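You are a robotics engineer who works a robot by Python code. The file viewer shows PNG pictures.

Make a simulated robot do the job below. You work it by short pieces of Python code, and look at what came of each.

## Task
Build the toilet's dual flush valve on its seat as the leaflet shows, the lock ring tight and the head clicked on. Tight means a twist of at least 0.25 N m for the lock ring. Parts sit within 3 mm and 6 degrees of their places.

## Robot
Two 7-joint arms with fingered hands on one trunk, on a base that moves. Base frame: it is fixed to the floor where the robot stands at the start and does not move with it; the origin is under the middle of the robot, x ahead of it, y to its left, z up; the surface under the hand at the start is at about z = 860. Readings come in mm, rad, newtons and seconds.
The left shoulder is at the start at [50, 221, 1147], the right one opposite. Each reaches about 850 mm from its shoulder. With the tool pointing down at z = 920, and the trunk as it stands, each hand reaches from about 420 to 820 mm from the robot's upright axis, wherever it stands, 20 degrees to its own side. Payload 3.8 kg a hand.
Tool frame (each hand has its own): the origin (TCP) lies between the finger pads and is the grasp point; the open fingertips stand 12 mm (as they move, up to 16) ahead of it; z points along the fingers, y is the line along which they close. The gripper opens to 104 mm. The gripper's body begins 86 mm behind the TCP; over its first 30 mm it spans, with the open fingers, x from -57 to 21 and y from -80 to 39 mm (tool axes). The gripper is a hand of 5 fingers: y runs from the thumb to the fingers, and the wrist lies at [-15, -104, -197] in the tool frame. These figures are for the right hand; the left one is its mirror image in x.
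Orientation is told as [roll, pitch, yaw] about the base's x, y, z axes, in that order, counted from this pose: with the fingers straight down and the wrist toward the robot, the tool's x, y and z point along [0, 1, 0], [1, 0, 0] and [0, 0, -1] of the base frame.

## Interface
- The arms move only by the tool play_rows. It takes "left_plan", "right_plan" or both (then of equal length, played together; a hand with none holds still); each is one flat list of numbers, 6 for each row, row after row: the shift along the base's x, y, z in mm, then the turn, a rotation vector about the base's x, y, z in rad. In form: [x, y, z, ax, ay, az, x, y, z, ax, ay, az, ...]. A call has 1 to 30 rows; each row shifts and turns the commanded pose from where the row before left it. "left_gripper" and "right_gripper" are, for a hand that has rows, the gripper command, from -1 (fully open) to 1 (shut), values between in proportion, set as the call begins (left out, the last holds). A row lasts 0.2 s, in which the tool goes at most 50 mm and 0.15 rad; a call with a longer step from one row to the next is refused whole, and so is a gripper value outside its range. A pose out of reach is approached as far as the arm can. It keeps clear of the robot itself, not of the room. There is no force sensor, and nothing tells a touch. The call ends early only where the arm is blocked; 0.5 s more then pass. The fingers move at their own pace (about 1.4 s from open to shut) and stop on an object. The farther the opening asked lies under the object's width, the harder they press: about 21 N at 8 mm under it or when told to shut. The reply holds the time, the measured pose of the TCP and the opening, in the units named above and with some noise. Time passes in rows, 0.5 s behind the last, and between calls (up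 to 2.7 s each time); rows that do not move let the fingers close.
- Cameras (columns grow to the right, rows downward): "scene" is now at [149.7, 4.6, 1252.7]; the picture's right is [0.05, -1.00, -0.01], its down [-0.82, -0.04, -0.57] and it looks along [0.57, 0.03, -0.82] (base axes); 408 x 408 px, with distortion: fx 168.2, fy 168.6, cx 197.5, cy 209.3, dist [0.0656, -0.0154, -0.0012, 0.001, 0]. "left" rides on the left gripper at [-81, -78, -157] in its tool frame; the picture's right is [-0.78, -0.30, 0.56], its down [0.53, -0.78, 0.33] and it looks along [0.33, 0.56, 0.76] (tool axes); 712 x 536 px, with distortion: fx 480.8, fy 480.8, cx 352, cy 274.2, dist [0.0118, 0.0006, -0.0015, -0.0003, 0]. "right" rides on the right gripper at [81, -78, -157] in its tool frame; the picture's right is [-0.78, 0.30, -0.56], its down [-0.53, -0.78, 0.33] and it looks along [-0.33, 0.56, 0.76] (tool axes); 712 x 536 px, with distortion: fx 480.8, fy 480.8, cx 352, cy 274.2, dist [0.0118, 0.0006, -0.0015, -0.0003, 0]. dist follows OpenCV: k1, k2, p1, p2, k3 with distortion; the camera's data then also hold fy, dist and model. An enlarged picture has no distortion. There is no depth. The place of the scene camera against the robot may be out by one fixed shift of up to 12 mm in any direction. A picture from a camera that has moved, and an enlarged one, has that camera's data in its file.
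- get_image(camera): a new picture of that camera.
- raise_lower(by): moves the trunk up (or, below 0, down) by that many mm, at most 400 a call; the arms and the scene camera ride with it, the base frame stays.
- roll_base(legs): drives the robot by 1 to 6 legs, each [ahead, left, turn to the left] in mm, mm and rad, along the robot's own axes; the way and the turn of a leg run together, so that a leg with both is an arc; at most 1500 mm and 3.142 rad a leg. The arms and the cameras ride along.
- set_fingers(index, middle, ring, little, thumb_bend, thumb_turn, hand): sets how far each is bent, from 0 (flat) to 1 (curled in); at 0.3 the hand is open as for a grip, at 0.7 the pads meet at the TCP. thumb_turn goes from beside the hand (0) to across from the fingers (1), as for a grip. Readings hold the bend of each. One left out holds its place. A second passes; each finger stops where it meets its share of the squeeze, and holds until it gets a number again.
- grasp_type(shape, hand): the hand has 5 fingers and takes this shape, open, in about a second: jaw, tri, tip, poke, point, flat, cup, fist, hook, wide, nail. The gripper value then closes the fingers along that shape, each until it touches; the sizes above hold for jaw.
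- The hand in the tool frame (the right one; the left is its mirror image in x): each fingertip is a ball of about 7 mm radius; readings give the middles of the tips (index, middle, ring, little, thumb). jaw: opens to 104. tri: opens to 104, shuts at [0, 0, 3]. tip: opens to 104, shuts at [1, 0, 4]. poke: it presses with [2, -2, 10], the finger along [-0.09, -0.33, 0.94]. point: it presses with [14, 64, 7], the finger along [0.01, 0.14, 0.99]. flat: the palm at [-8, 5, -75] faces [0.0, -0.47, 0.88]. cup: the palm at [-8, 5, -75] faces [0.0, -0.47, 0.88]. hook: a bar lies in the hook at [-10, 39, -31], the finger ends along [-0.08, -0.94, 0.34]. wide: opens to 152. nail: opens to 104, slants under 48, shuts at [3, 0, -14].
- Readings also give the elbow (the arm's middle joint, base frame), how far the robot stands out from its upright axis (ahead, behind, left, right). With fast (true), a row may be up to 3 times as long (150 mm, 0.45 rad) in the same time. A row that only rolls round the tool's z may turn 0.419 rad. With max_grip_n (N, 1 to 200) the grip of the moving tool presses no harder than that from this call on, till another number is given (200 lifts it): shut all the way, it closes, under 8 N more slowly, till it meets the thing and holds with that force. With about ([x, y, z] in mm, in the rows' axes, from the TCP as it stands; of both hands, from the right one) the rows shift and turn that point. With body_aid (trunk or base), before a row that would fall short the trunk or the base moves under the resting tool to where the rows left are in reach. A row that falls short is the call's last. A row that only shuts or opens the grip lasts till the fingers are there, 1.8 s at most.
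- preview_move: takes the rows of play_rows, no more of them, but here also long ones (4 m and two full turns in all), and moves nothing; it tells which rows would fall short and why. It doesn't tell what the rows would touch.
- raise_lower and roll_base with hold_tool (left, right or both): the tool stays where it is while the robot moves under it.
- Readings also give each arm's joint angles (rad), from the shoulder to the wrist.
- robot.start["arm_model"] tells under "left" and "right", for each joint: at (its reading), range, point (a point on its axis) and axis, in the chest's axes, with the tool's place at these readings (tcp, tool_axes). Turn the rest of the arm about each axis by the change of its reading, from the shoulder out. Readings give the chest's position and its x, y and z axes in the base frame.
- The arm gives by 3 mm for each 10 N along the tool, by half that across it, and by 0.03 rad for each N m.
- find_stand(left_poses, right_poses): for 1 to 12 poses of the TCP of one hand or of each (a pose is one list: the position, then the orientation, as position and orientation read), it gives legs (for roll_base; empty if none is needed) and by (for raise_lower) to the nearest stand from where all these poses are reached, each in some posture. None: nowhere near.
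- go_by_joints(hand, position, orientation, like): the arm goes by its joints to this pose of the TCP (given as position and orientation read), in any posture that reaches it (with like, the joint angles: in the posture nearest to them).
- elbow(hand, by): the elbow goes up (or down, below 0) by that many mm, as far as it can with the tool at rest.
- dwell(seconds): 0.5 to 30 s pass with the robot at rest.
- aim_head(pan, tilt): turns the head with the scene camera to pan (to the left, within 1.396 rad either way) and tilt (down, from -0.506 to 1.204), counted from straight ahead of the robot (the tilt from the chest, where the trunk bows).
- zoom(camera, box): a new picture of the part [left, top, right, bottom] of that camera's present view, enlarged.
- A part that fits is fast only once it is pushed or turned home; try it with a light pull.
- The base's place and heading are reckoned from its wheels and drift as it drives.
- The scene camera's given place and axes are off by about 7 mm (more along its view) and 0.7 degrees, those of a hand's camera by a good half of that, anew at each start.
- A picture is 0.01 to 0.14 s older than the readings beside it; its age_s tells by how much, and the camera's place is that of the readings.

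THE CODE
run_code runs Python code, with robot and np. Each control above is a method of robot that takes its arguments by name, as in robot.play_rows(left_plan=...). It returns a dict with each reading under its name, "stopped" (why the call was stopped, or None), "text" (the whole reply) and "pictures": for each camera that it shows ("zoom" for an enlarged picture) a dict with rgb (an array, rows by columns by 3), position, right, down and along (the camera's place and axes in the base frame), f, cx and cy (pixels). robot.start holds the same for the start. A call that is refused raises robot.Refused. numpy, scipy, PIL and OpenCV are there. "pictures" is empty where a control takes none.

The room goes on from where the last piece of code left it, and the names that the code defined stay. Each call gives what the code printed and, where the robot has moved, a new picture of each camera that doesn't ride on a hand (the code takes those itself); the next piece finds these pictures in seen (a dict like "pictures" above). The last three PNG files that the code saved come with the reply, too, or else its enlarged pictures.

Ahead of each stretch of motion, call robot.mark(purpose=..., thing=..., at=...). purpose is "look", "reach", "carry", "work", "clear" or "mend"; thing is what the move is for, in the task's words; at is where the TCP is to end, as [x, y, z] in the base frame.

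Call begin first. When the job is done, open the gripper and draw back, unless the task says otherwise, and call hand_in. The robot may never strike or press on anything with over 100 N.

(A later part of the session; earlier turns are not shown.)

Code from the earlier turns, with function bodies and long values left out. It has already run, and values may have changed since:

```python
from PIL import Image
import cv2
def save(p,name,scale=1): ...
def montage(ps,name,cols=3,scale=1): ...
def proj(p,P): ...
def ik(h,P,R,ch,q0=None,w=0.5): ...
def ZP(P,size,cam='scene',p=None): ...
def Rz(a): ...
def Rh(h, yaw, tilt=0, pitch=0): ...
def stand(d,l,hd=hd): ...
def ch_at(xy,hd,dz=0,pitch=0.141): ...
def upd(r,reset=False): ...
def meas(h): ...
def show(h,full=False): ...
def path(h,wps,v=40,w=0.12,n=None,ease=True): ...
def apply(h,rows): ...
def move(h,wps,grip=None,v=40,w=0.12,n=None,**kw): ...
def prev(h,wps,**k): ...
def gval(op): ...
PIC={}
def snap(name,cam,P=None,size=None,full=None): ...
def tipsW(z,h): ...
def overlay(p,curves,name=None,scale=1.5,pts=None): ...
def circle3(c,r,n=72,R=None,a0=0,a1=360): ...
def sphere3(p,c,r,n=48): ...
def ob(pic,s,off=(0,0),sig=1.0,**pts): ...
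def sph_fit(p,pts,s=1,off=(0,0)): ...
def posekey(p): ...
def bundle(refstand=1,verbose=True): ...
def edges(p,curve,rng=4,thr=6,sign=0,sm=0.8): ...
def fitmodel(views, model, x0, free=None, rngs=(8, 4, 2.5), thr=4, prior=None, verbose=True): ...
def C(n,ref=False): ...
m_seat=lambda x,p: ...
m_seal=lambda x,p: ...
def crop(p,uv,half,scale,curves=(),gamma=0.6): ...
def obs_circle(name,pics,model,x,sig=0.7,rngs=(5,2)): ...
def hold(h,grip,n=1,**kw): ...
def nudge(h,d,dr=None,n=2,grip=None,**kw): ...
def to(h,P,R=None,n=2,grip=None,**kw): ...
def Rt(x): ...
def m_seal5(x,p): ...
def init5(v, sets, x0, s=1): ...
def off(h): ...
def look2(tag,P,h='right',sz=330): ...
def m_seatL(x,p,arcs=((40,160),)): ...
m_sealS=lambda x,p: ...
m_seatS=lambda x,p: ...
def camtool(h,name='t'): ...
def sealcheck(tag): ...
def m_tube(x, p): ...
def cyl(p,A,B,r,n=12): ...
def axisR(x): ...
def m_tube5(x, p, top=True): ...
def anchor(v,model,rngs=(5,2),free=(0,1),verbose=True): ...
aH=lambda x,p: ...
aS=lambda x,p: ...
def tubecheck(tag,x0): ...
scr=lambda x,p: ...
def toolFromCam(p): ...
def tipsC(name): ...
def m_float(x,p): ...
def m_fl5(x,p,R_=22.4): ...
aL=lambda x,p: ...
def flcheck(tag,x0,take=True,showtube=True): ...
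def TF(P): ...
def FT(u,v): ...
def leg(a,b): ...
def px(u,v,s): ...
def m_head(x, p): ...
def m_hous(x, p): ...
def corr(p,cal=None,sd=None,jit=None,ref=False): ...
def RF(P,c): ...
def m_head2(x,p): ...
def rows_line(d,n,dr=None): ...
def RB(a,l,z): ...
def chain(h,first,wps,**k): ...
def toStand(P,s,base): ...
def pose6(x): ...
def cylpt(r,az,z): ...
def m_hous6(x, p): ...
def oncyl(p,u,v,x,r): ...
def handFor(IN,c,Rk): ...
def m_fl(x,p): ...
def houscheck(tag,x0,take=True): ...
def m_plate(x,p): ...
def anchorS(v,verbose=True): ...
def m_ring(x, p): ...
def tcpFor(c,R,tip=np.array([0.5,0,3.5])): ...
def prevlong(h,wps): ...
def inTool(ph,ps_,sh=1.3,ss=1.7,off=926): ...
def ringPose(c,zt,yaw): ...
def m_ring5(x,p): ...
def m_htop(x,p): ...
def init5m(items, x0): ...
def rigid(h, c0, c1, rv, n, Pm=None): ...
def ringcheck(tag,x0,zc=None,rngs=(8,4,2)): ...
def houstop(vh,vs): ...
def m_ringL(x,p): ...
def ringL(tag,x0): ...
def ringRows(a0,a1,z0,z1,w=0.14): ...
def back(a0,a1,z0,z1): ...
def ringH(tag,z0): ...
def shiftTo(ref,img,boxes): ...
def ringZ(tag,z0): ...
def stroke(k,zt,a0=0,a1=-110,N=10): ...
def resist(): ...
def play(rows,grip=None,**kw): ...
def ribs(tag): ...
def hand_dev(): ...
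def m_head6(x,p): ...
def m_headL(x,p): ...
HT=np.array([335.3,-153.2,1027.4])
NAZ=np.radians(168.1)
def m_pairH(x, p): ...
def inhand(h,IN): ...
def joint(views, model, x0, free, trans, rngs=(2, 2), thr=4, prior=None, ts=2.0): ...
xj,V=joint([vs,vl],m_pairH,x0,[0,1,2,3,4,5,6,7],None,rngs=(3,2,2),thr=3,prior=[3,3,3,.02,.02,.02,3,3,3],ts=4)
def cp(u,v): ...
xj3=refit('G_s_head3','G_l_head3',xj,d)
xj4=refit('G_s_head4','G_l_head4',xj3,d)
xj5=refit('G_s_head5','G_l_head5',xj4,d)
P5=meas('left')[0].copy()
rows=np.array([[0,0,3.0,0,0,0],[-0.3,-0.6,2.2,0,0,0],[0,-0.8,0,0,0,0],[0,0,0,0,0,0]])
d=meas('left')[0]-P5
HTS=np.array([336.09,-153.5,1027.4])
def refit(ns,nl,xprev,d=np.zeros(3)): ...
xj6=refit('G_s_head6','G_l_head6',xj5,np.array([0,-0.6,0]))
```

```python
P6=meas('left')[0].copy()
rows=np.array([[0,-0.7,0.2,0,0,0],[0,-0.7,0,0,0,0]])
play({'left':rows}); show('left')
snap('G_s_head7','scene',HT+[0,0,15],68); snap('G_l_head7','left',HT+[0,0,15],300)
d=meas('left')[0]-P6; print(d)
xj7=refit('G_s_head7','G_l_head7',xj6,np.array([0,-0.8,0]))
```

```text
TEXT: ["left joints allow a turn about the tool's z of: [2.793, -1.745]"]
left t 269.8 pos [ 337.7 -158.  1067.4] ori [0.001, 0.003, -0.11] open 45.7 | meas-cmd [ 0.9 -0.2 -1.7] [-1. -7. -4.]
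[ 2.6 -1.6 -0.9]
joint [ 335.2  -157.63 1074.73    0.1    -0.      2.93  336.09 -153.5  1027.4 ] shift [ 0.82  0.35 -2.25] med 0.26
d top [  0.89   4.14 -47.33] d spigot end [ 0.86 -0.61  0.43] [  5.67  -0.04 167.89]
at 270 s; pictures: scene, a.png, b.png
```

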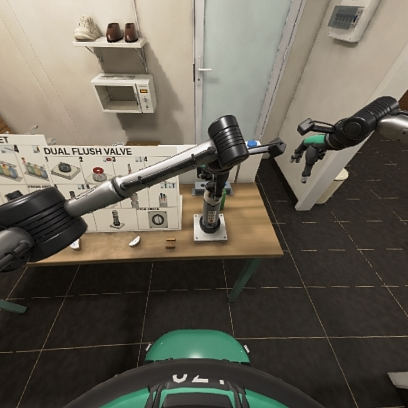

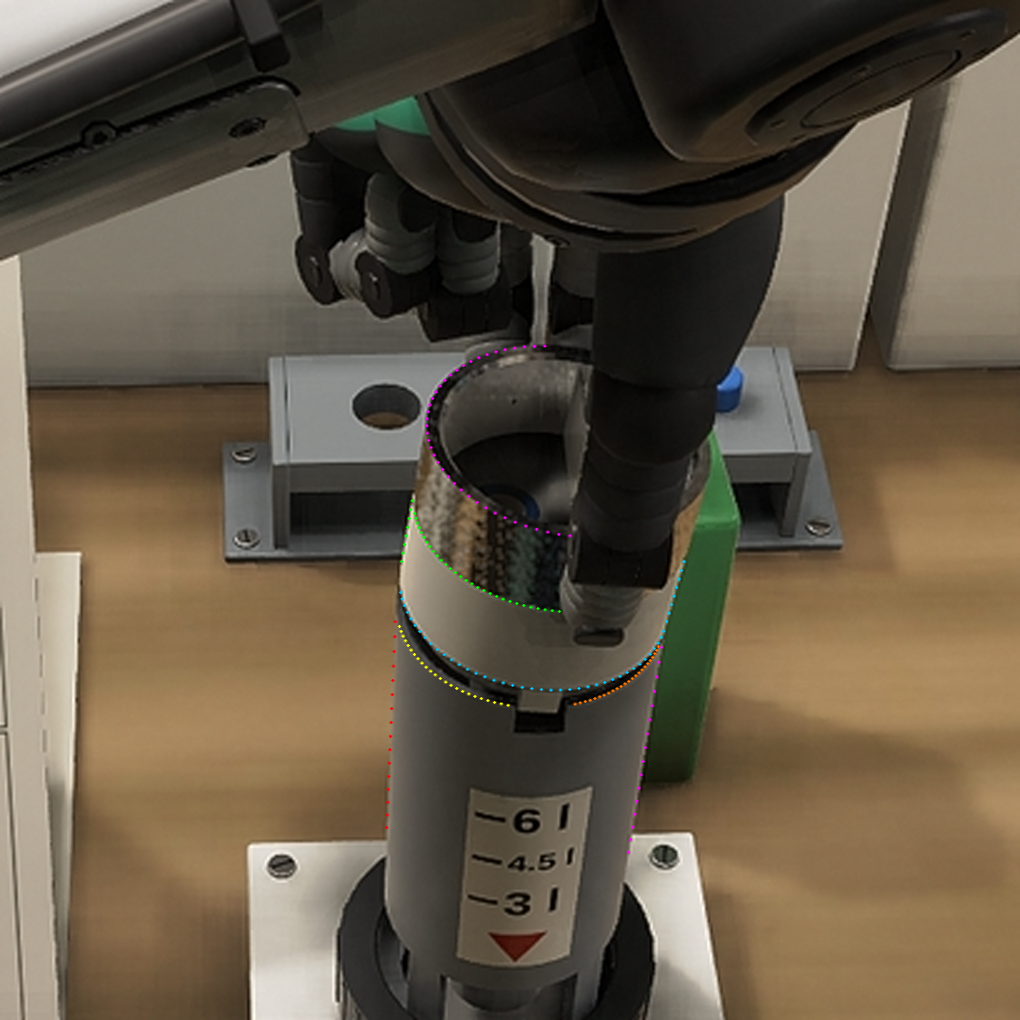

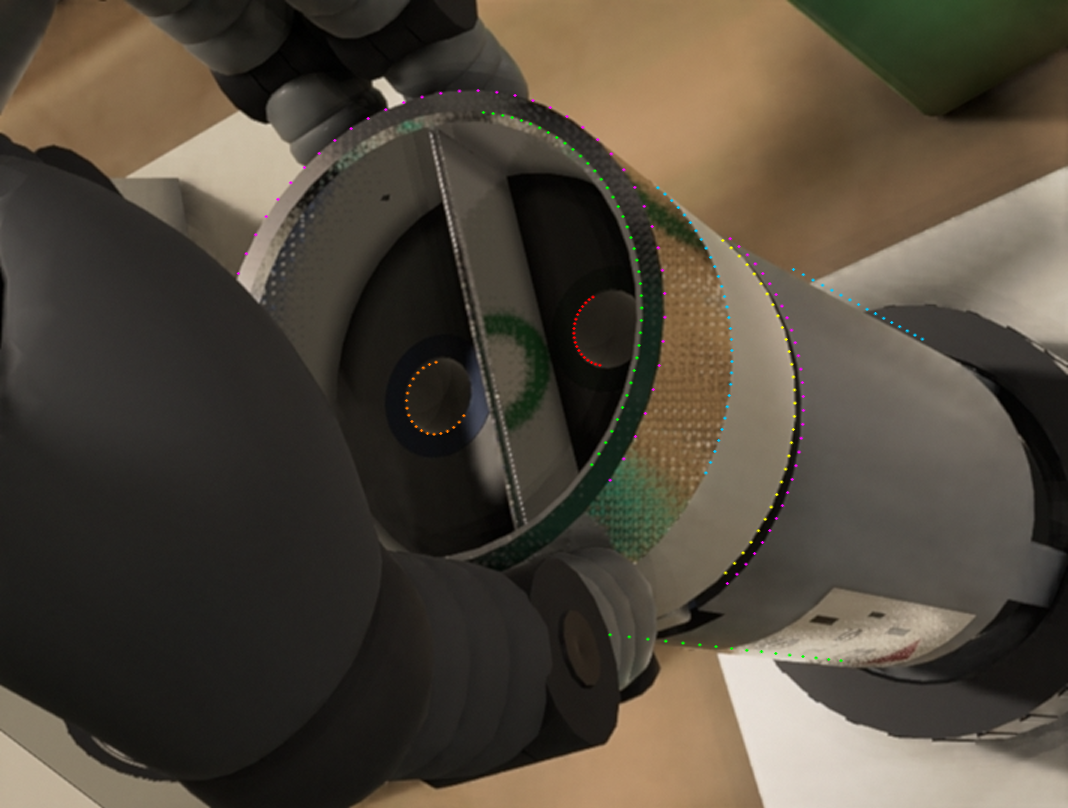

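```python
robot.mark(purpose='work',thing='head',at=[336.8,-154.5,1063.0])
P7=meas('left')[0].copy()
rows=np.array([[0,0,-1.8,0,0,0],[0,0.2,-1.8,0,0,0],[0,0.4,-1.4,0,0,0]])
play({'left':rows}); show('left',True)
snap('G_s_head8','scene',HT+[0,0,15],68); snap('G_l_head8','left',HT+[0,0,15],300)
d=meas('left')[0]-P7; print(d)
xj8=refit('G_s_head8','G_l_head8',xj7,np.array([0.5,0.5,-3]))
```

```text
TEXT: ["left joints allow a turn about the tool's z of: [2.793, -1.745]"]
left t 270.8 pos [ 337.1 -157.8 1066.7] ori [-0.003, 0.003, -0.112] open 46.1 | meas-cmd [ 0.3 -0.6  2.6] [-5. -6. -6.]
  tips [[-8.3, 28.2, 3.8], [8.7, 29.3, 2.7], [25.8, -3.8, -65.7], [37.1, -4.5, -70.3], [0.4, -34.9, 2.9]] bend [0.54, 0.54, 1.0, 1.0, 0.51, 1.0] 
  q [1.117, 0.209, -1.185, 1.691, 0.475, -1.744, 1.302] elbow [210.6, 186.6, 1180.5] chest [-148.9, 13.7, 1303.4] [0.9693, -0.2452, -0.0196] base [-124.6, 9.3, -0.247]
[-0.6  0.2 -0.7]
joint [ 335.73 -157.84 1074.41    0.12    0.01    2.96  336.09 -153.5  1027.4 ] shift [ 0.85  0.65 -2.55] med 0.25
d top [  0.36   4.34 -47.01] d spigot end [ 0.74 -1.2   0.67] [  6.62   0.45 169.32]
at 271 s; pictures: scene, a.png, b.png
```

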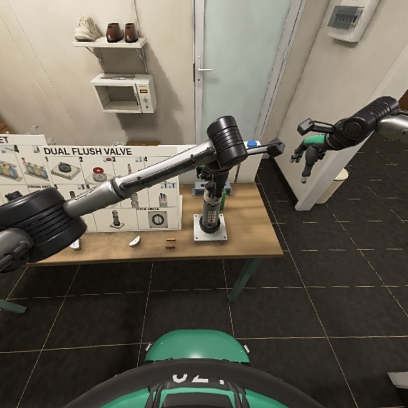

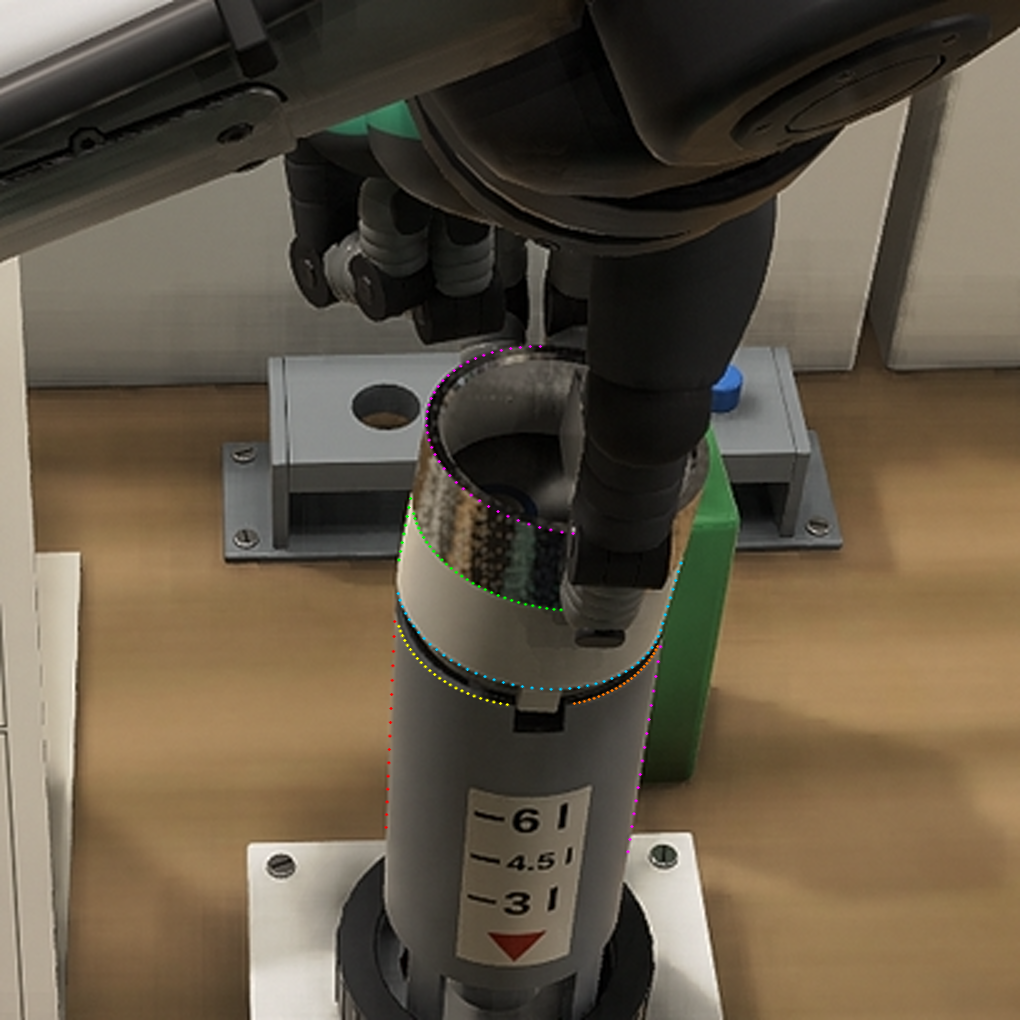

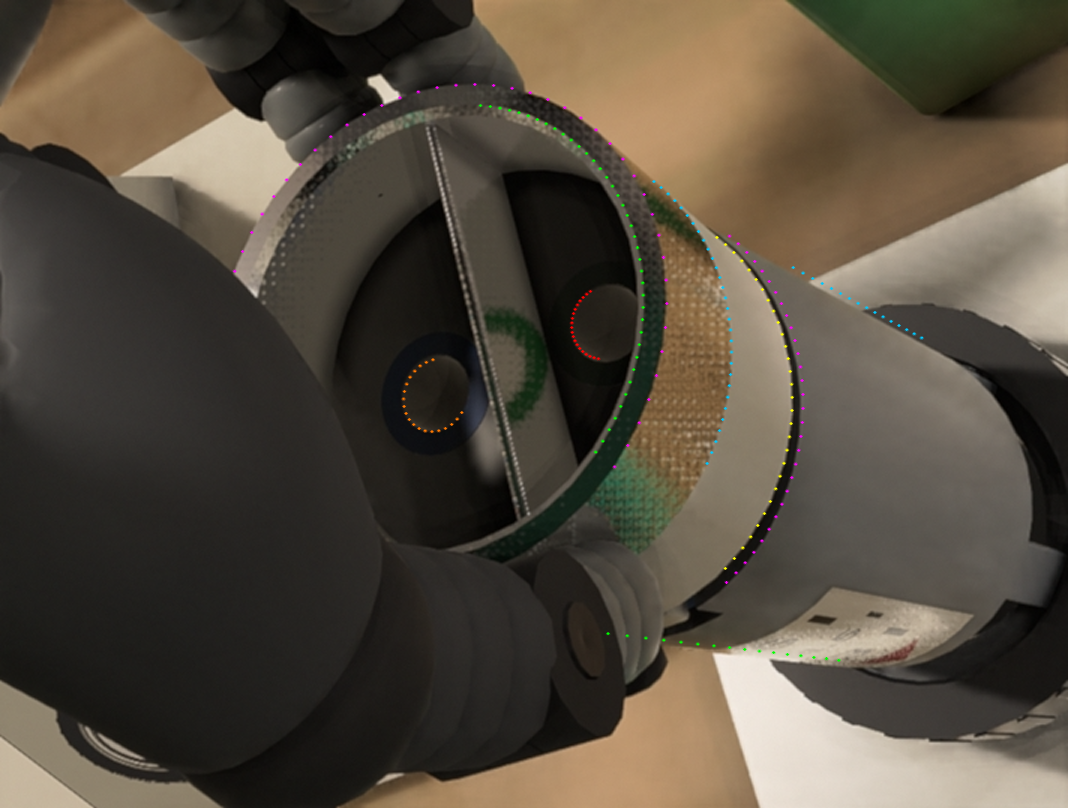

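```python
snap('G_s_gap8','scene',HT+[-10,0,2],34); snap('G_l_gap8','left',HT+[-10,-20,0],130)
def boost(im,g=0.55): return (255*(np.asarray(im,float)/255)**g).astype(np.uint8)
ims=[]
for k in ['3','4','5','6','7','8']:
    a=np.asarray(PIC['G_s_head'+k]['rgb']).astype(np.uint8)[225:305,150:275]; ims.append(boost(cv2.resize(a,None,fx=5,fy=5,interpolation=cv2.INTER_CUBIC)))
montage(ims,'a.png',2)
Image.fromarray(boost(PIC['G_s_gap8']['rgb'])).resize((1020,1020),Image.LANCZOS).save('b.png')
Image.fromarray(boost(PIC['G_l_gap8']['rgb'],0.7)).save('c.png')
```

```text
at 271 s; pictures: a.png, b.png, c.png
```

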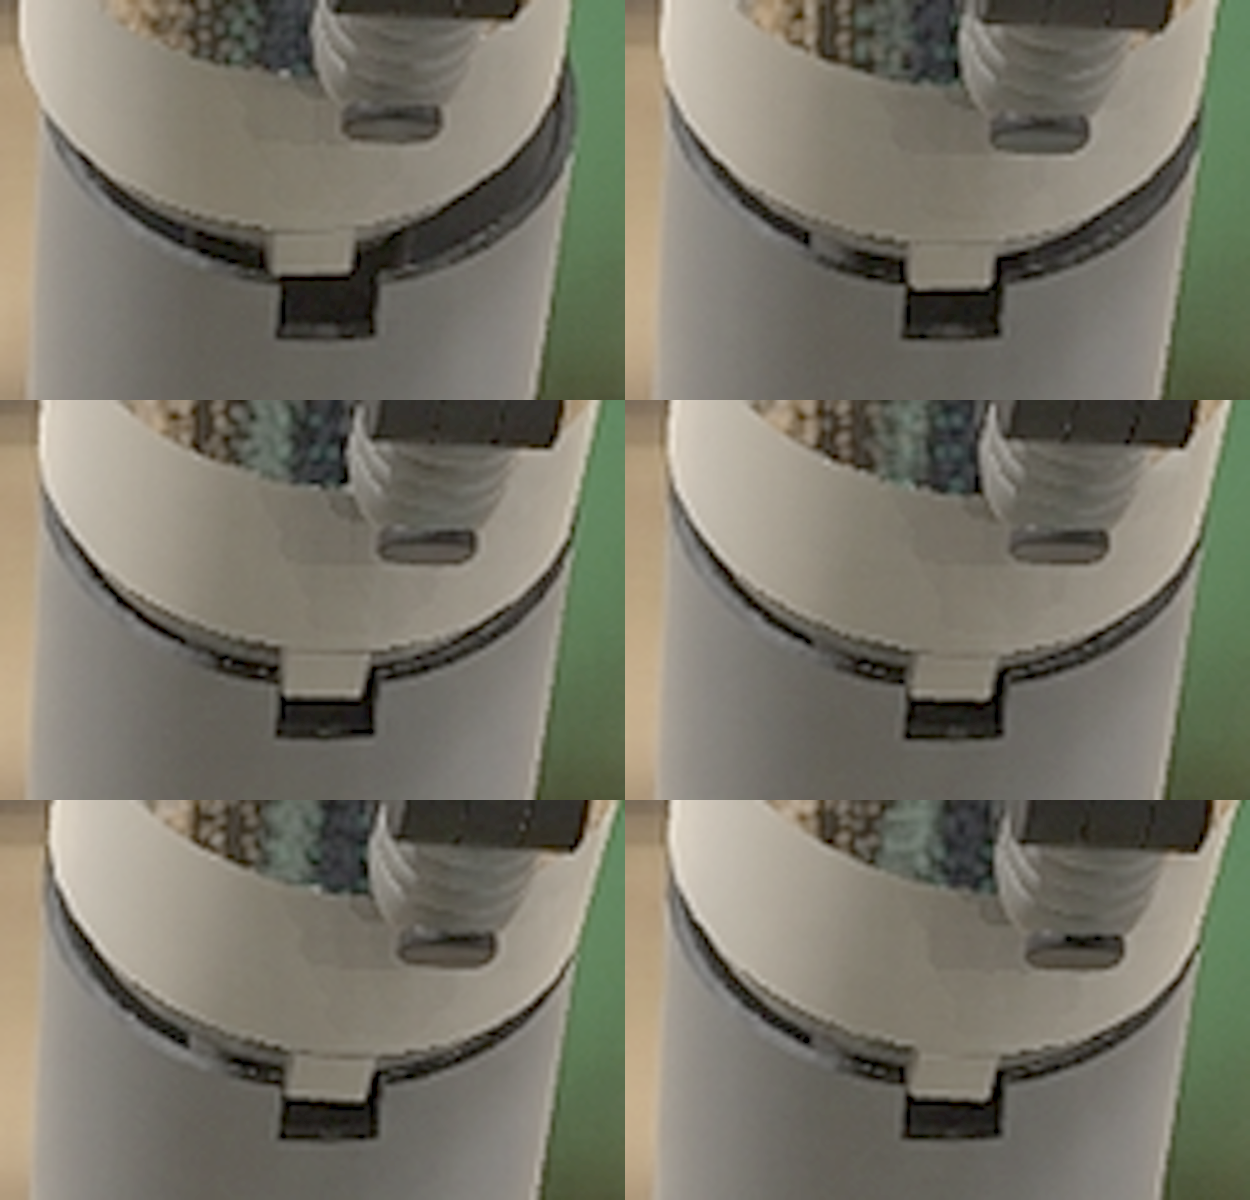

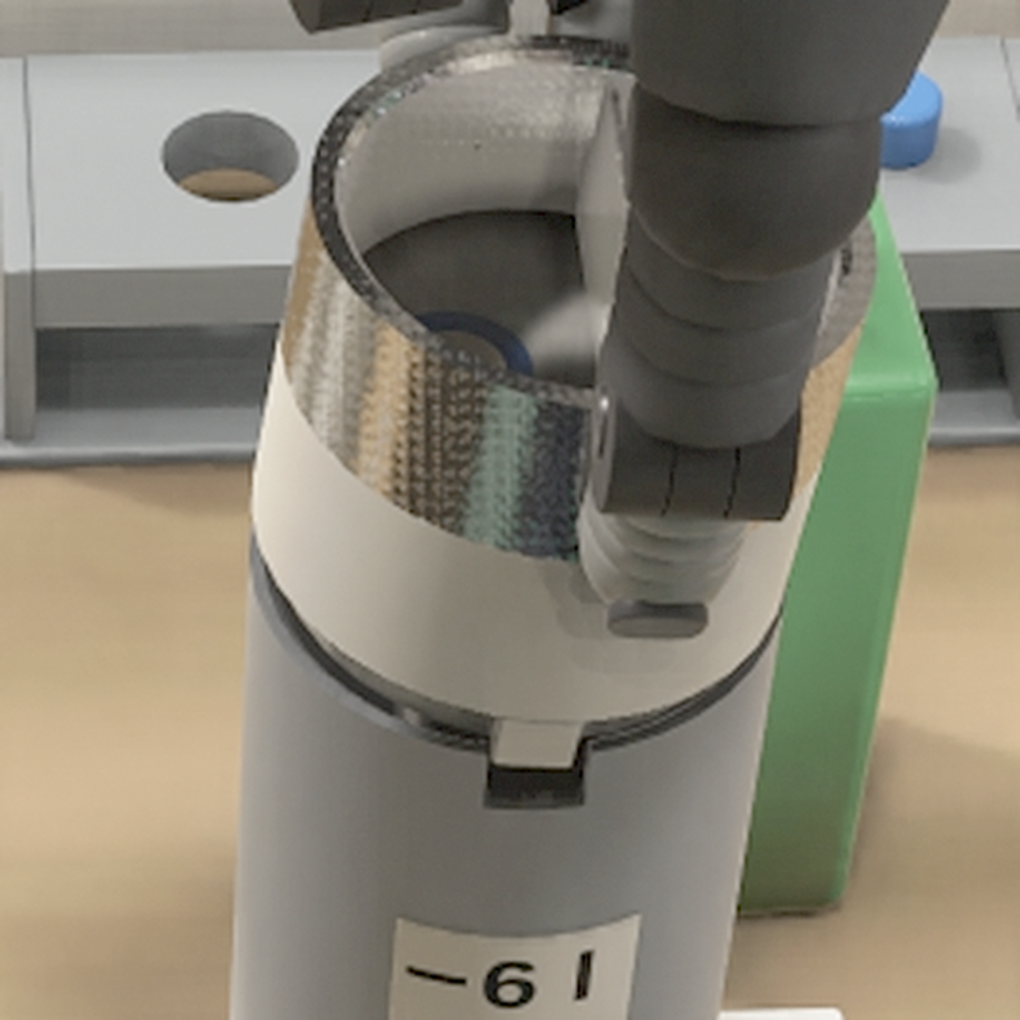

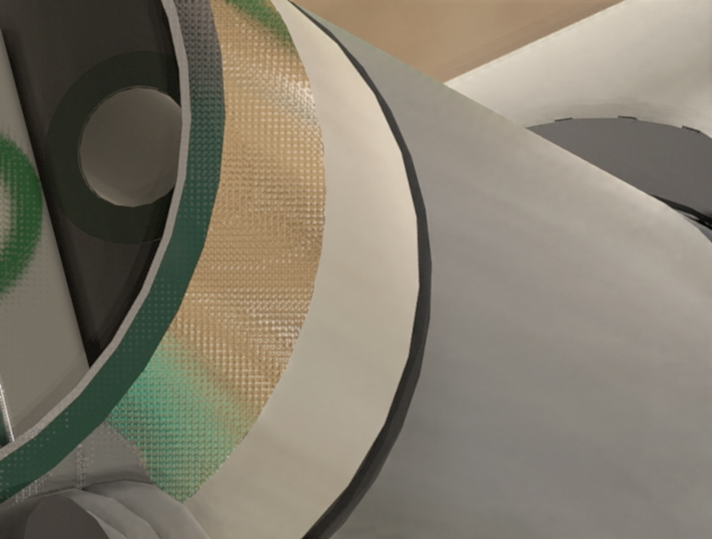

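```python
hm=lambda x,p:m_pairH(x,p)[:6] if p['cam']!='scene' else m_pairH(x,p)[:3]+m_pairH(x,p)[7:]
def m_rimL(x,p):
    h=np.array(x[:3]); Rn=Rz(NAZ)
    return [circle3(h,28.1,50,Rn,a0=18,a1=125),cyl(p,h-[0,0,8],h-[0,0,45],28.1,16)[0],cyl(p,h-[0,0,25],h-[0,0,60],28.1,16)[1]]
def solve(k,xprev,show_=False):
    vs=C('G_s_head'+k); vl=C('G_l_head'+k); x0=xprev.copy(); x0[6:9]=HTS
    best=None
    for dx in (-2,0,2):
        for dy in (-2,0,2):
            xx=x0.copy(); xx[:3]+=[dx-1,dy,3]
            xx=fitmodel([vl],hm,xx,free=[0,1,2,3,4,5],rngs=[8,4,2],thr=3,verbose=False,prior=[5,5,5,.03,.03,.03,1,1,1])
            n=sum(len(edges(vl,c,1.5,3)) for c in hm(xx,vl))
            if best is None or n>best[0]: best=(n,xx)
    xx=best[1]
    xs=x0.copy(); xs[3:6]=xx[3:6]; xs=fitmodel([vs],hm,xs,free=[0,1,2],rngs=[3,2],prior=[.3,.3,.3,1,1,1,1,1,1],verbose=False)
    hs=fitmodel([vs],lambda x,p:m_pairH(x,p)[3:7],xs,free=[6,7],rngs=[1.5,1.5],verbose=False)
    ds=hs[6:9]-xs[:3]
    best=None
    for dx in (-1.5,-.75,0,.75,1.5):
        for dy in (-1,0,1):
            h=fitmodel([vl],m_rimL,xx[:3]+ds+[dx,dy,0],free=[0,1],rngs=[3,2],thr=3,verbose=False)
            E=[edges(vl,c,1.5,3) for c in m_rimL(h,vl)]; n=len(E[0])+3*len(E[1])+3*len(E[2])
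            gap=np.linalg.norm(proj(vl,m_rimL(h,vl)[0][30])-proj(vl,hm(xx,vl)[3]),axis=1).min()
            if gap>2.5 and (best is None or n>best[0]): best=(n,h)
    h=best[1]; dl=h-xx[:3]
    rs=HTS-np.array(vs['position']); rs/=np.linalg.norm(rs); rl=h-np.array(vl['position']); rl/=np.linalg.norm(rl)
    t=np.linalg.lstsq(np.c_[rs,-rl],dl-ds,rcond=None)[0]; d=(ds+t[0]*rs+dl+t[1]*rl)/2
    a=pose6(xx)[1][:,2]
    print(k,'ds',ds,'dl',dl,'-> d top',d,'miss',np.linalg.norm(ds+t[0]*rs-dl-t[1]*rl).round(2),'end',d+a*48,'tilt',np.degrees(xx[3:6]))
    if show_: overlay(vl,hm(xx,vl)+m_rimL(h,vl),'b.png',1.5)
    return d,xx
S={}
for k,xp in [('2',xj),('3',xj3),('4',xj4),('5',xj5),('6',xj6),('7',xj7),('8',xj8)]:
    S[k]=solve(k,xp,k=='8')
```

```text
2 ds [  1.23   0.93 -51.66] dl [  1.27   1.2  -51.66] -> d top [  1.09   1.05 -51.41] miss 0.16 end [ 1.5   1.14 -3.41] tilt [ -0.11   0.49 169.38]
3 ds [ -2.17  -2.27 -48.93] dl [ -2.09  -2.01 -48.93] -> d top [ -2.27  -2.15 -48.69] miss 0.19 end [-2.43 -1.74 -0.69] tilt [ -0.5   -0.19 168.9 ]
4 ds [ -0.43  -0.29 -48.55] dl [ -0.25  -0.08 -48.55] -> d top [ -0.41  -0.2  -48.42] miss 0.24 end [-0.08 -0.79 -0.42] tilt [  0.7    0.4  168.71]
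5 ds [ -1.12   2.42 -46.14] dl [ -1.03   2.7  -46.14] -> d top [ -1.23   2.54 -45.9 ] miss 0.2 end [-0.14 -0.86  1.97] tilt [  4.07   1.31 168.69]
6 ds [ -0.16   2.32 -46.79] dl [ -0.07   2.59 -46.79] -> d top [ -0.26   2.44 -46.55] miss 0.19 end [-0.01 -0.69  1.35] tilt [  3.73   0.31 168.52]
7 ds [  0.87   3.98 -47.4 ] dl [  0.55   4.73 -47.4 ] -> d top [  0.09   4.32 -46.46] miss 0.12 end [ 0.16 -0.39  1.31] tilt [  5.64   0.09 167.76]
8 ds [  0.4    4.17 -47.07] dl [ -0.04   5.05 -47.07] -> d top [ -0.58   4.57 -45.94] miss 0.1 end [-0.04 -0.99  1.73] tilt [  6.66   0.64 169.24]
at 271 s; pictures: b.png
```

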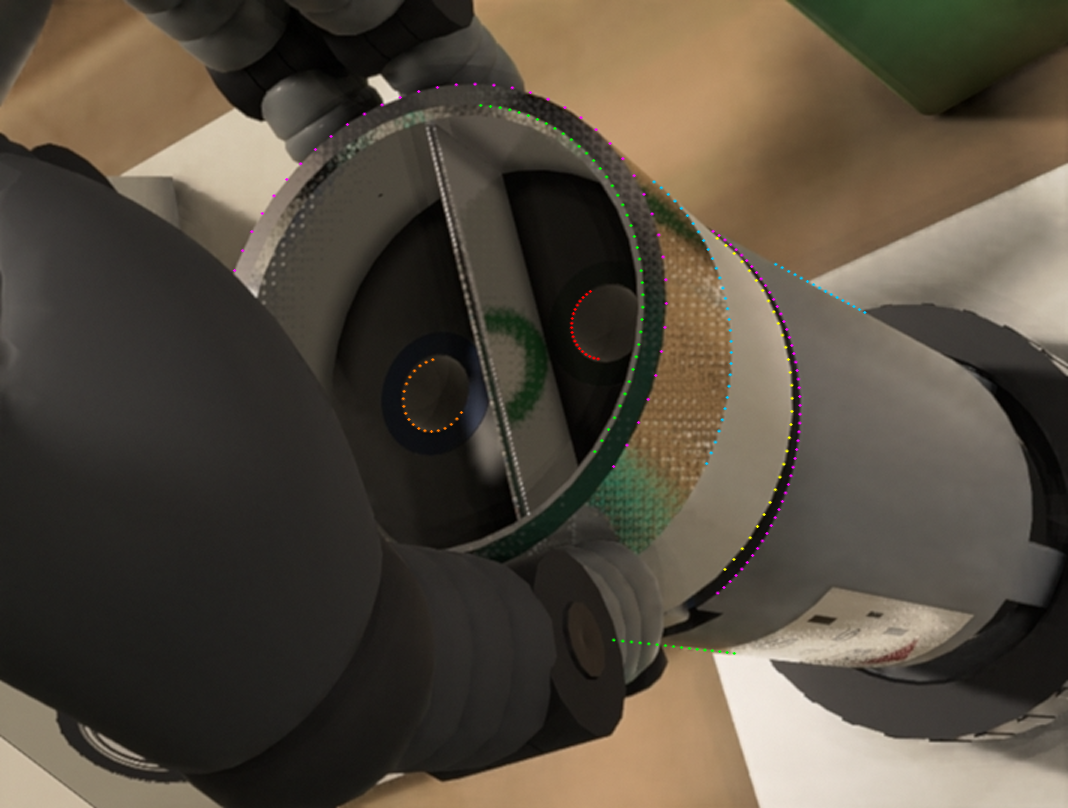

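```python
robot.mark(purpose='mend',thing='head',at=[337.0,-153.2,1067.0])
P8=meas('left')[0].copy(); c=np.array([336.1,-153.5,1027.4])
rows=rigid('left',c,c+[0,-0.3,1.5],[-0.116,-0.006,0],5)
rows[0,2]+=1.0; rows[-1,2]-=1.0
print(rows.sum(0)); print(robot.preview_move(left_plan=[float(v) for v in rows.ravel()])['text'])
play({'left':rows}); show('left',True)
snap('G_s_head9','scene',HT+[0,0,15],68); snap('G_l_head9','left',HT+[0,0,15],300)
x9=xj8.copy(); x9[:3]=HTS+[0.3,0,46]; x9[3:5]=0
S['9']=solve('9',x9,True); save(PIC['G_s_head9'],'a.png',2.5)
```

```text
[-0.24  4.28  1.74 -0.12 -0.01  0.  ]
every row is in reach
left fingertips at the last pose, as now bent (base frame): [[363.0, -164.0, 1064.0], [366.0, -147.0, 1063.0], [335.0, -120.0, 1128.0], [335.0, -107.0, 1132.0], [302.0, -149.0, 1063.0]]
TEXT: ["left joints allow a turn about the tool's z of: [3.142, -2.094]"]
left t 272.1 pos [ 338.1 -152.9 1068.8] ori [-0.114, -0.011, -0.107] open 46.3 | meas-cmd [ 1.5 -0.   3. ] [-0. -3. -1.]
  tips [[-8.7, 28.5, 3.1], [8.7, 29.3, 2.7], [25.8, -3.8, -65.7], [37.1, -4.5, -70.3], [0.4, -34.9, 2.9]] bend [0.54, 0.54, 1.0, 1.0, 0.51, 1.0] 
  q [1.061, 0.283, -1.145, 1.782, 0.463, -1.672, 1.346] elbow [206.1, 208.4, 1169.4] chest [-149.0, 14.0, 1303.4] [0.9693, -0.2451, -0.0195] base [-124.6, 9.4, -0.247]
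9 ds [  0.56  -1.24 -48.24] dl [ -0.02  -0.47 -48.24] -> d top [ -0.55  -0.81 -47.  ] miss 0.04 end [ 0.07 -1.06  1.  ] tilt [  0.3    0.74 169.3 ]
at 272 s; pictures: scene, b.png, a.png
```

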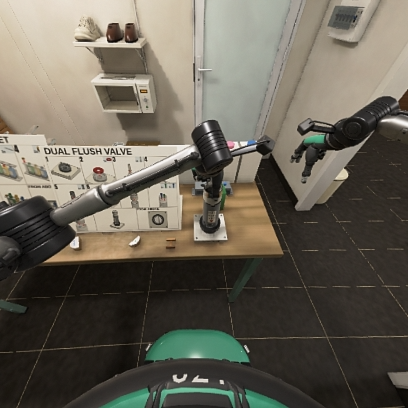

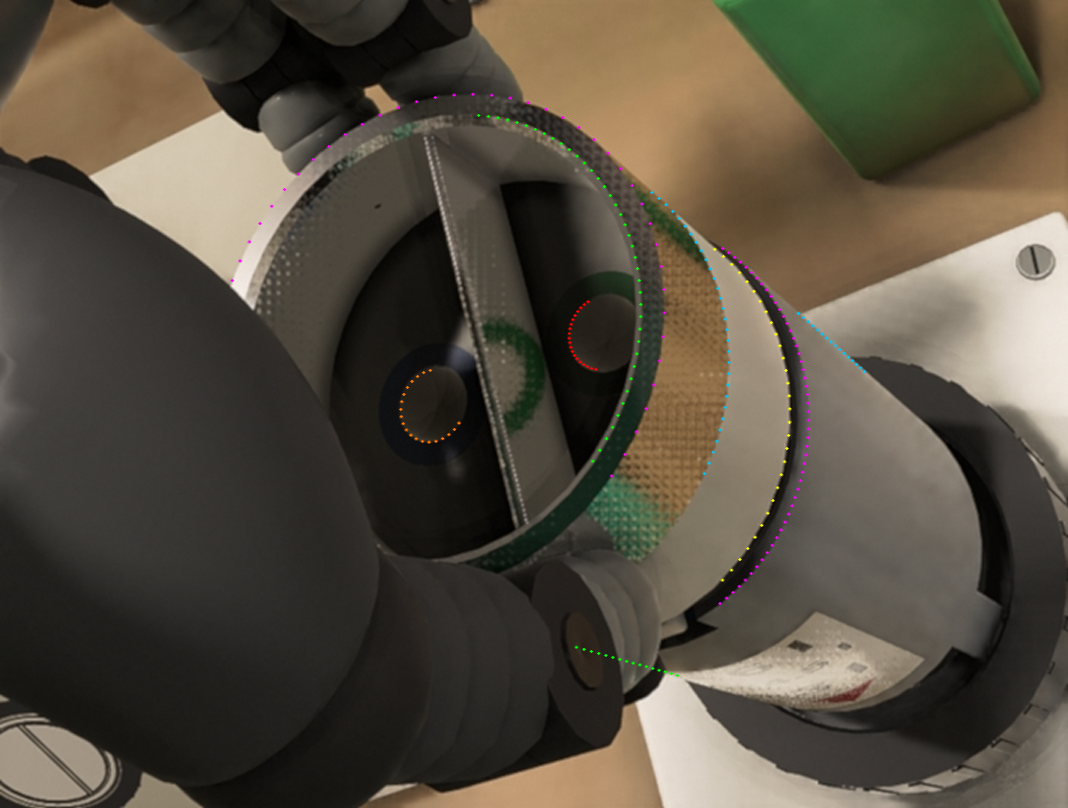

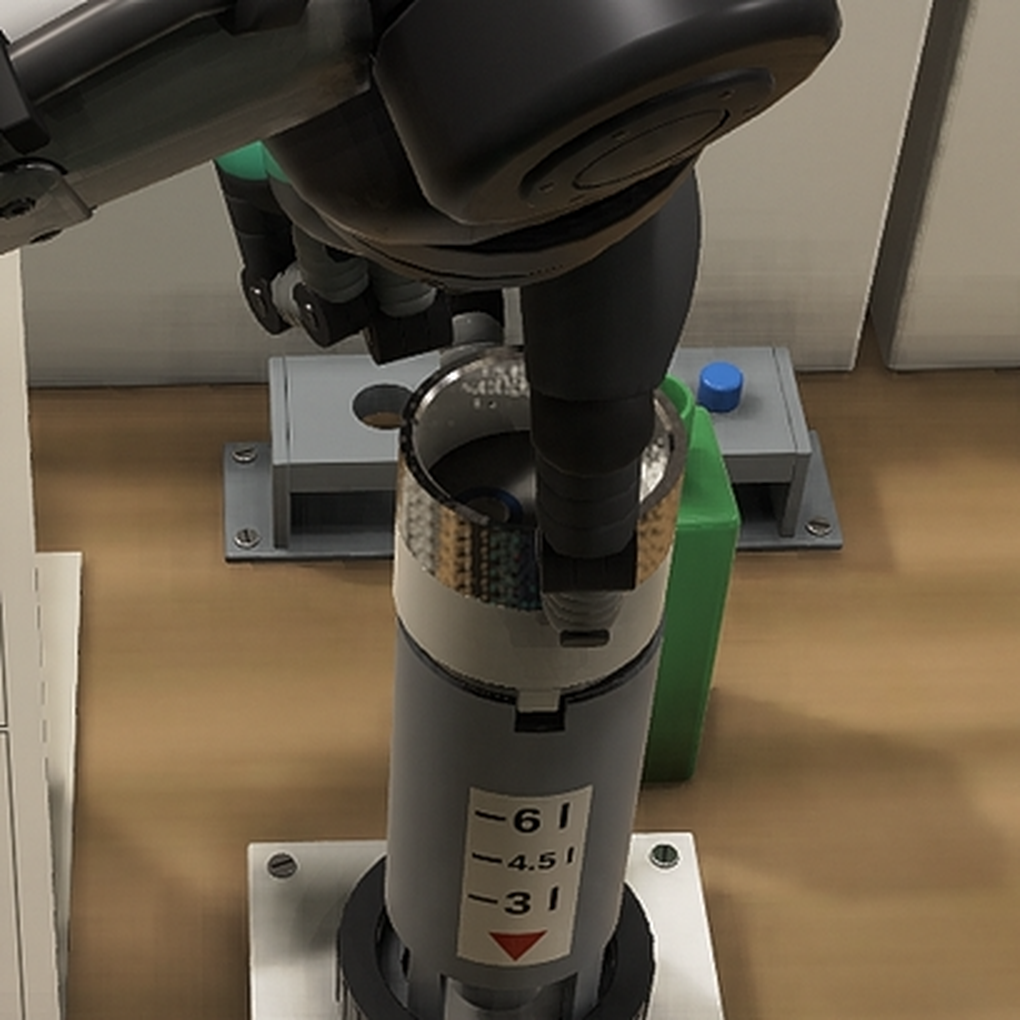

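```python
rows=np.array([[0,0,2.0,0,0,0],[0,-0.3,2.0,0,0,0],[0,-1.1,0,0,0,0]])
play({'left':rows}); show('left')
snap('G_s_head10','scene',HT+[0,0,15],68); snap('G_l_head10','left',HT+[0,0,15],300)
x9=xj8.copy(); x9[:3]=HTS+[0.3,0,47.5]; x9[3:5]=0
S['10']=solve('10',x9,True); save(PIC['G_s_head10'],'a.png',2.5)
```

```text
TEXT: ["left joints allow a turn about the tool's z of: [3.142, -2.094]"]
left t 273.2 pos [ 336.3 -155.2 1070.3] ori [-0.114, -0.013, -0.107] open 45.7 | meas-cmd [-0.3 -0.9  0.5] [-1. -5. -1.]
10 ds [  0.07  -0.23 -47.55] dl [  0.43  -0.27 -47.55] -> d top [  0.44  -0.27 -47.81] miss 0.22 end [ 0.02 -0.24  0.18] tilt [ -0.04  -0.5  168.31]
at 273 s; pictures: scene, b.png, a.png
```

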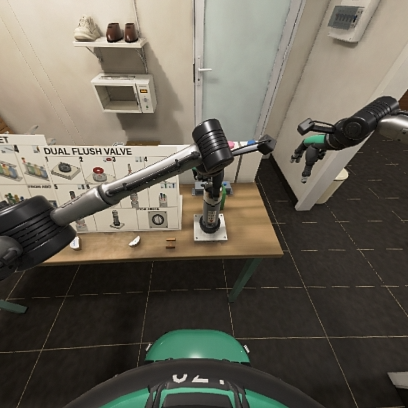

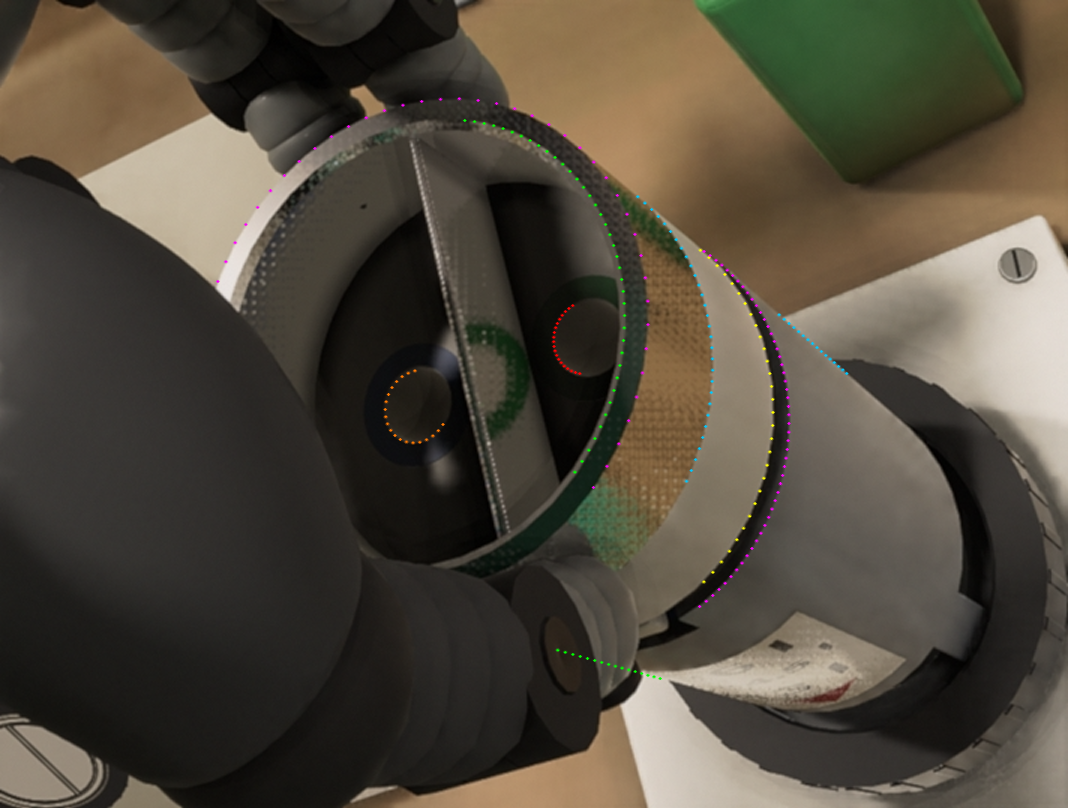

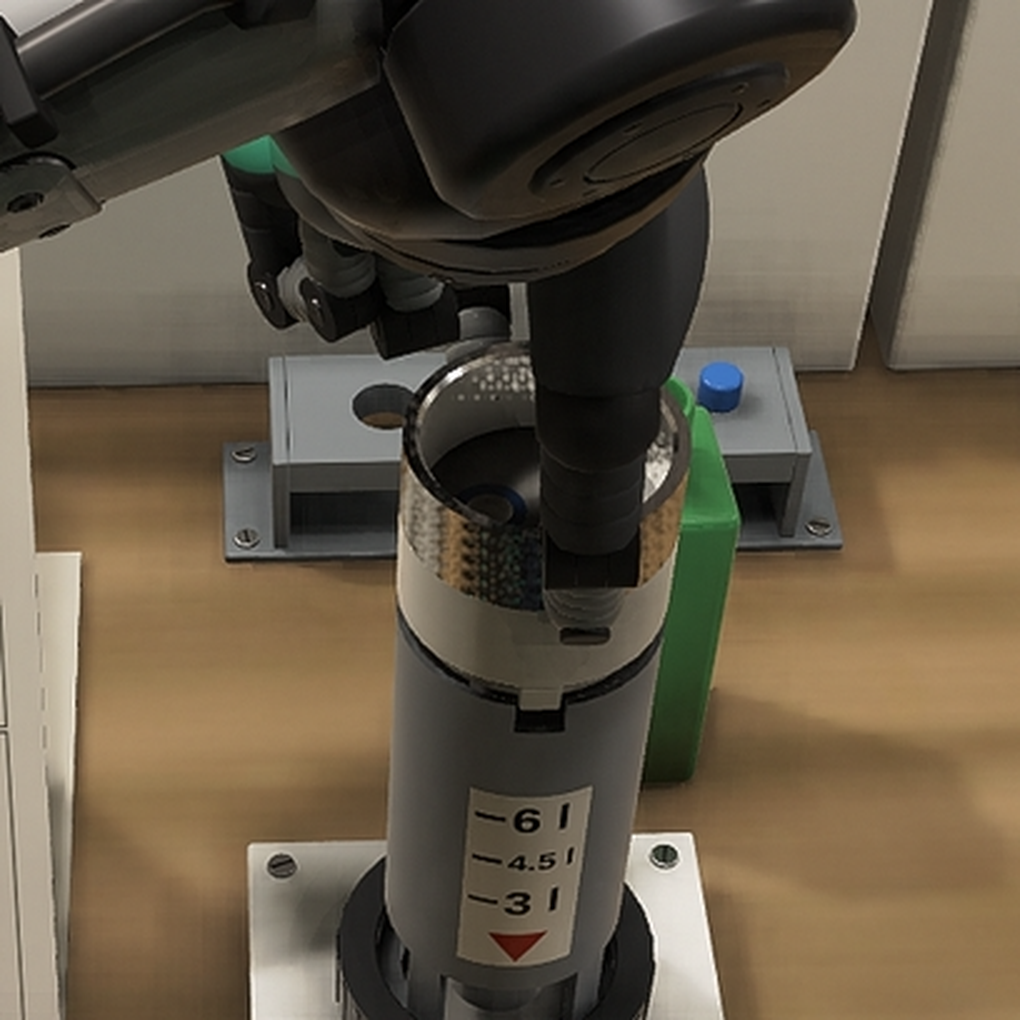

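```python
robot.mark(purpose='work',thing='head',at=[336.6,-154.8,1064.0])
rows=np.array([[0,-0.2,-1.5,0,0,0],[0,-0.1,-2.0,0,0,0],[0,0,-2.0,0,0,0],[0,0,-2.0,0,0,0]])
play({'left':rows}); show('left',True)
snap('G_s_head11','scene',HT+[0,0,15],68); snap('G_l_head11','left',HT+[0,0,15],300)
zz=46-(1068.0-meas('left')[0][2])
x9=xj8.copy(); x9[:3]=HTS+[0.3,0,np.clip(zz,42,47)]; x9[3:5]=0
save(PIC['G_s_head11'],'a.png',2.5); save(PIC['G_l_head11'],'b.png',1.5)
try: S['11']=solve('11',x9,True)
except Exception as e: print(e)
```

```text
TEXT: ["left joints allow a turn about the tool's z of: [3.142, -2.094]"]
left t 274.4 pos [ 337.5 -155.1 1068.9] ori [-0.119, -0.012, -0.105] open 46.8 | meas-cmd [ 0.9 -0.5  6.6] [-5. -3.  1.]
  tips [[-8.7, 28.5, 3.1], [8.7, 29.3, 2.7], [25.8, -3.8, -65.7], [37.1, -4.5, -70.3], [-0.3, -34.6, 3.3]] bend [0.53, 0.54, 1.0, 1.0, 0.53, 1.0] 
  q [1.058, 0.278, -1.147, 1.777, 0.456, -1.669, 1.347] elbow [202.1, 207.5, 1166.5] chest [-149.0, 13.2, 1304.0] [0.9693, -0.2451, -0.0194] base [-124.6, 9.3, -0.247]
11 ds [ -0.12   1.4  -46.94] dl [  1.06   2.15 -46.94] -> d top [  0.45   1.7  -46.8 ] miss 1.24 end [ 1.43 -0.02  1.16] tilt [  2.05   1.18 169.32]
at 274 s; pictures: scene, a.png, b.png
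```

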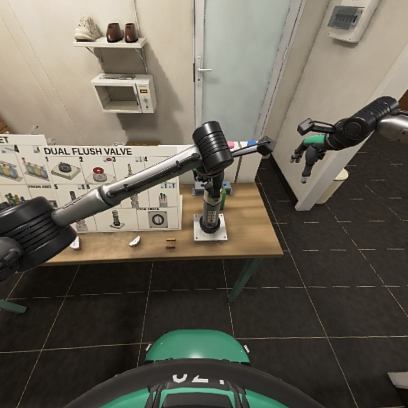

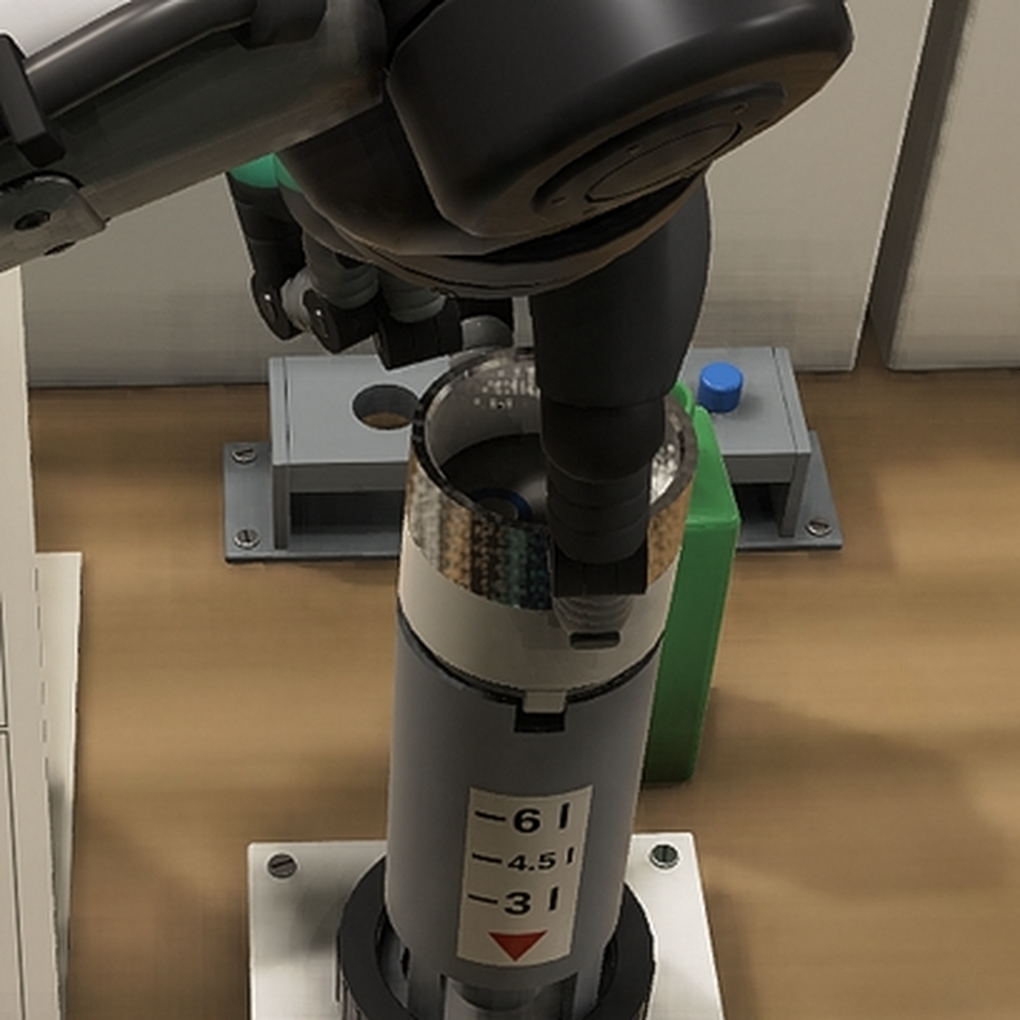

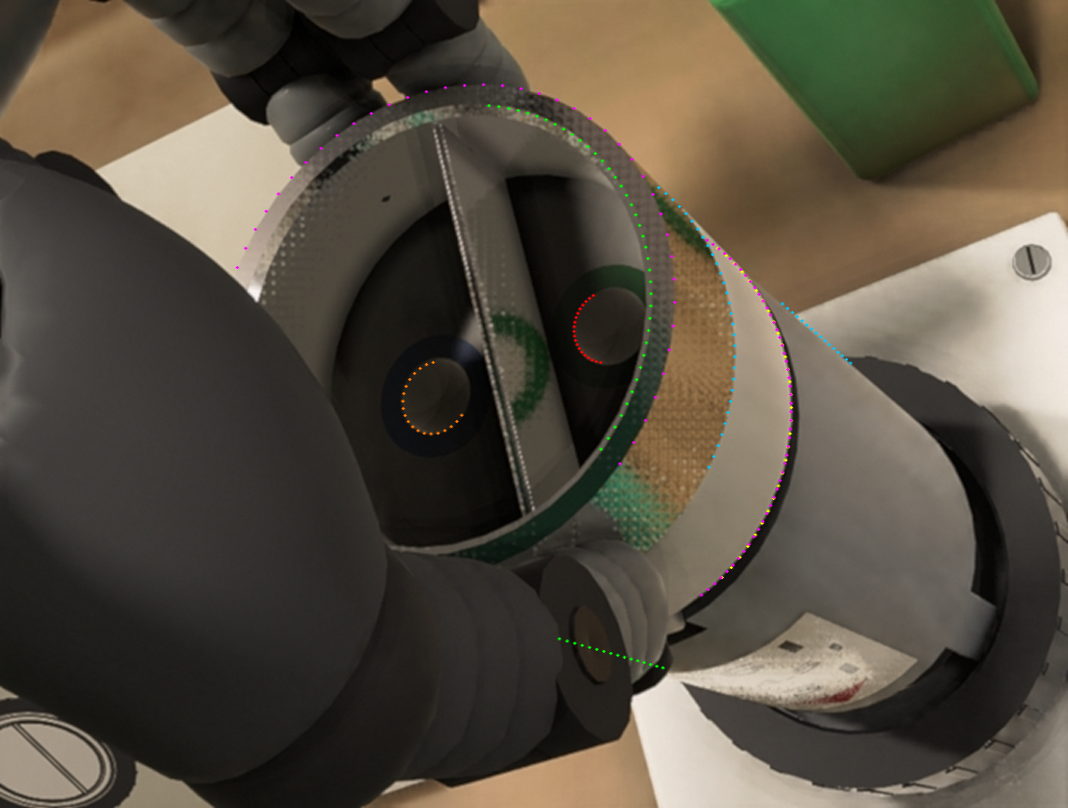

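```python
rows=np.array([[-0.3,0.6,-1.0,0,0,0],[-0.2,0.5,-2.0,0,0,0],[0,0.3,-2.0,0,0,0]])
play({'left':rows},{'left':gval(34)},max_grip_n=25); show('left',True)
snap('G_s_head12','scene',HT+[0,0,15],68); snap('G_l_head12','left',HT+[0,0,15],300)
save(PIC['G_s_head12'],'a.png',2.5); save(PIC['G_l_head12'],'b.png',1.5)
```

```text
TEXT: ["left joints allow a turn about the tool's z of: [3.142, -2.094]"]
left t 275.4 pos [ 337.2 -153.7 1065.4] ori [-0.121, -0.012, -0.103] open 45.7 | meas-cmd [ 1.1 -0.5  8.1] [-7. -3.  3.]
  tips [[-8.7, 28.5, 3.1], [8.7, 29.3, 2.7], [25.8, -3.8, -65.7], [37.1, -4.5, -70.3], [-1.1, -34.4, 2.5]] bend [0.53, 0.54, 1.0, 1.0, 0.53, 0.99] 
  q [1.051, 0.283, -1.147, 1.78, 0.452, -1.663, 1.349] elbow [204.3, 211.2, 1163.6] chest [-149.2, 13.1, 1303.9] [0.9693, -0.2451, -0.0192] base [-124.6, 9.3, -0.247]
at 275 s; pictures: scene, a.png, b.png
```

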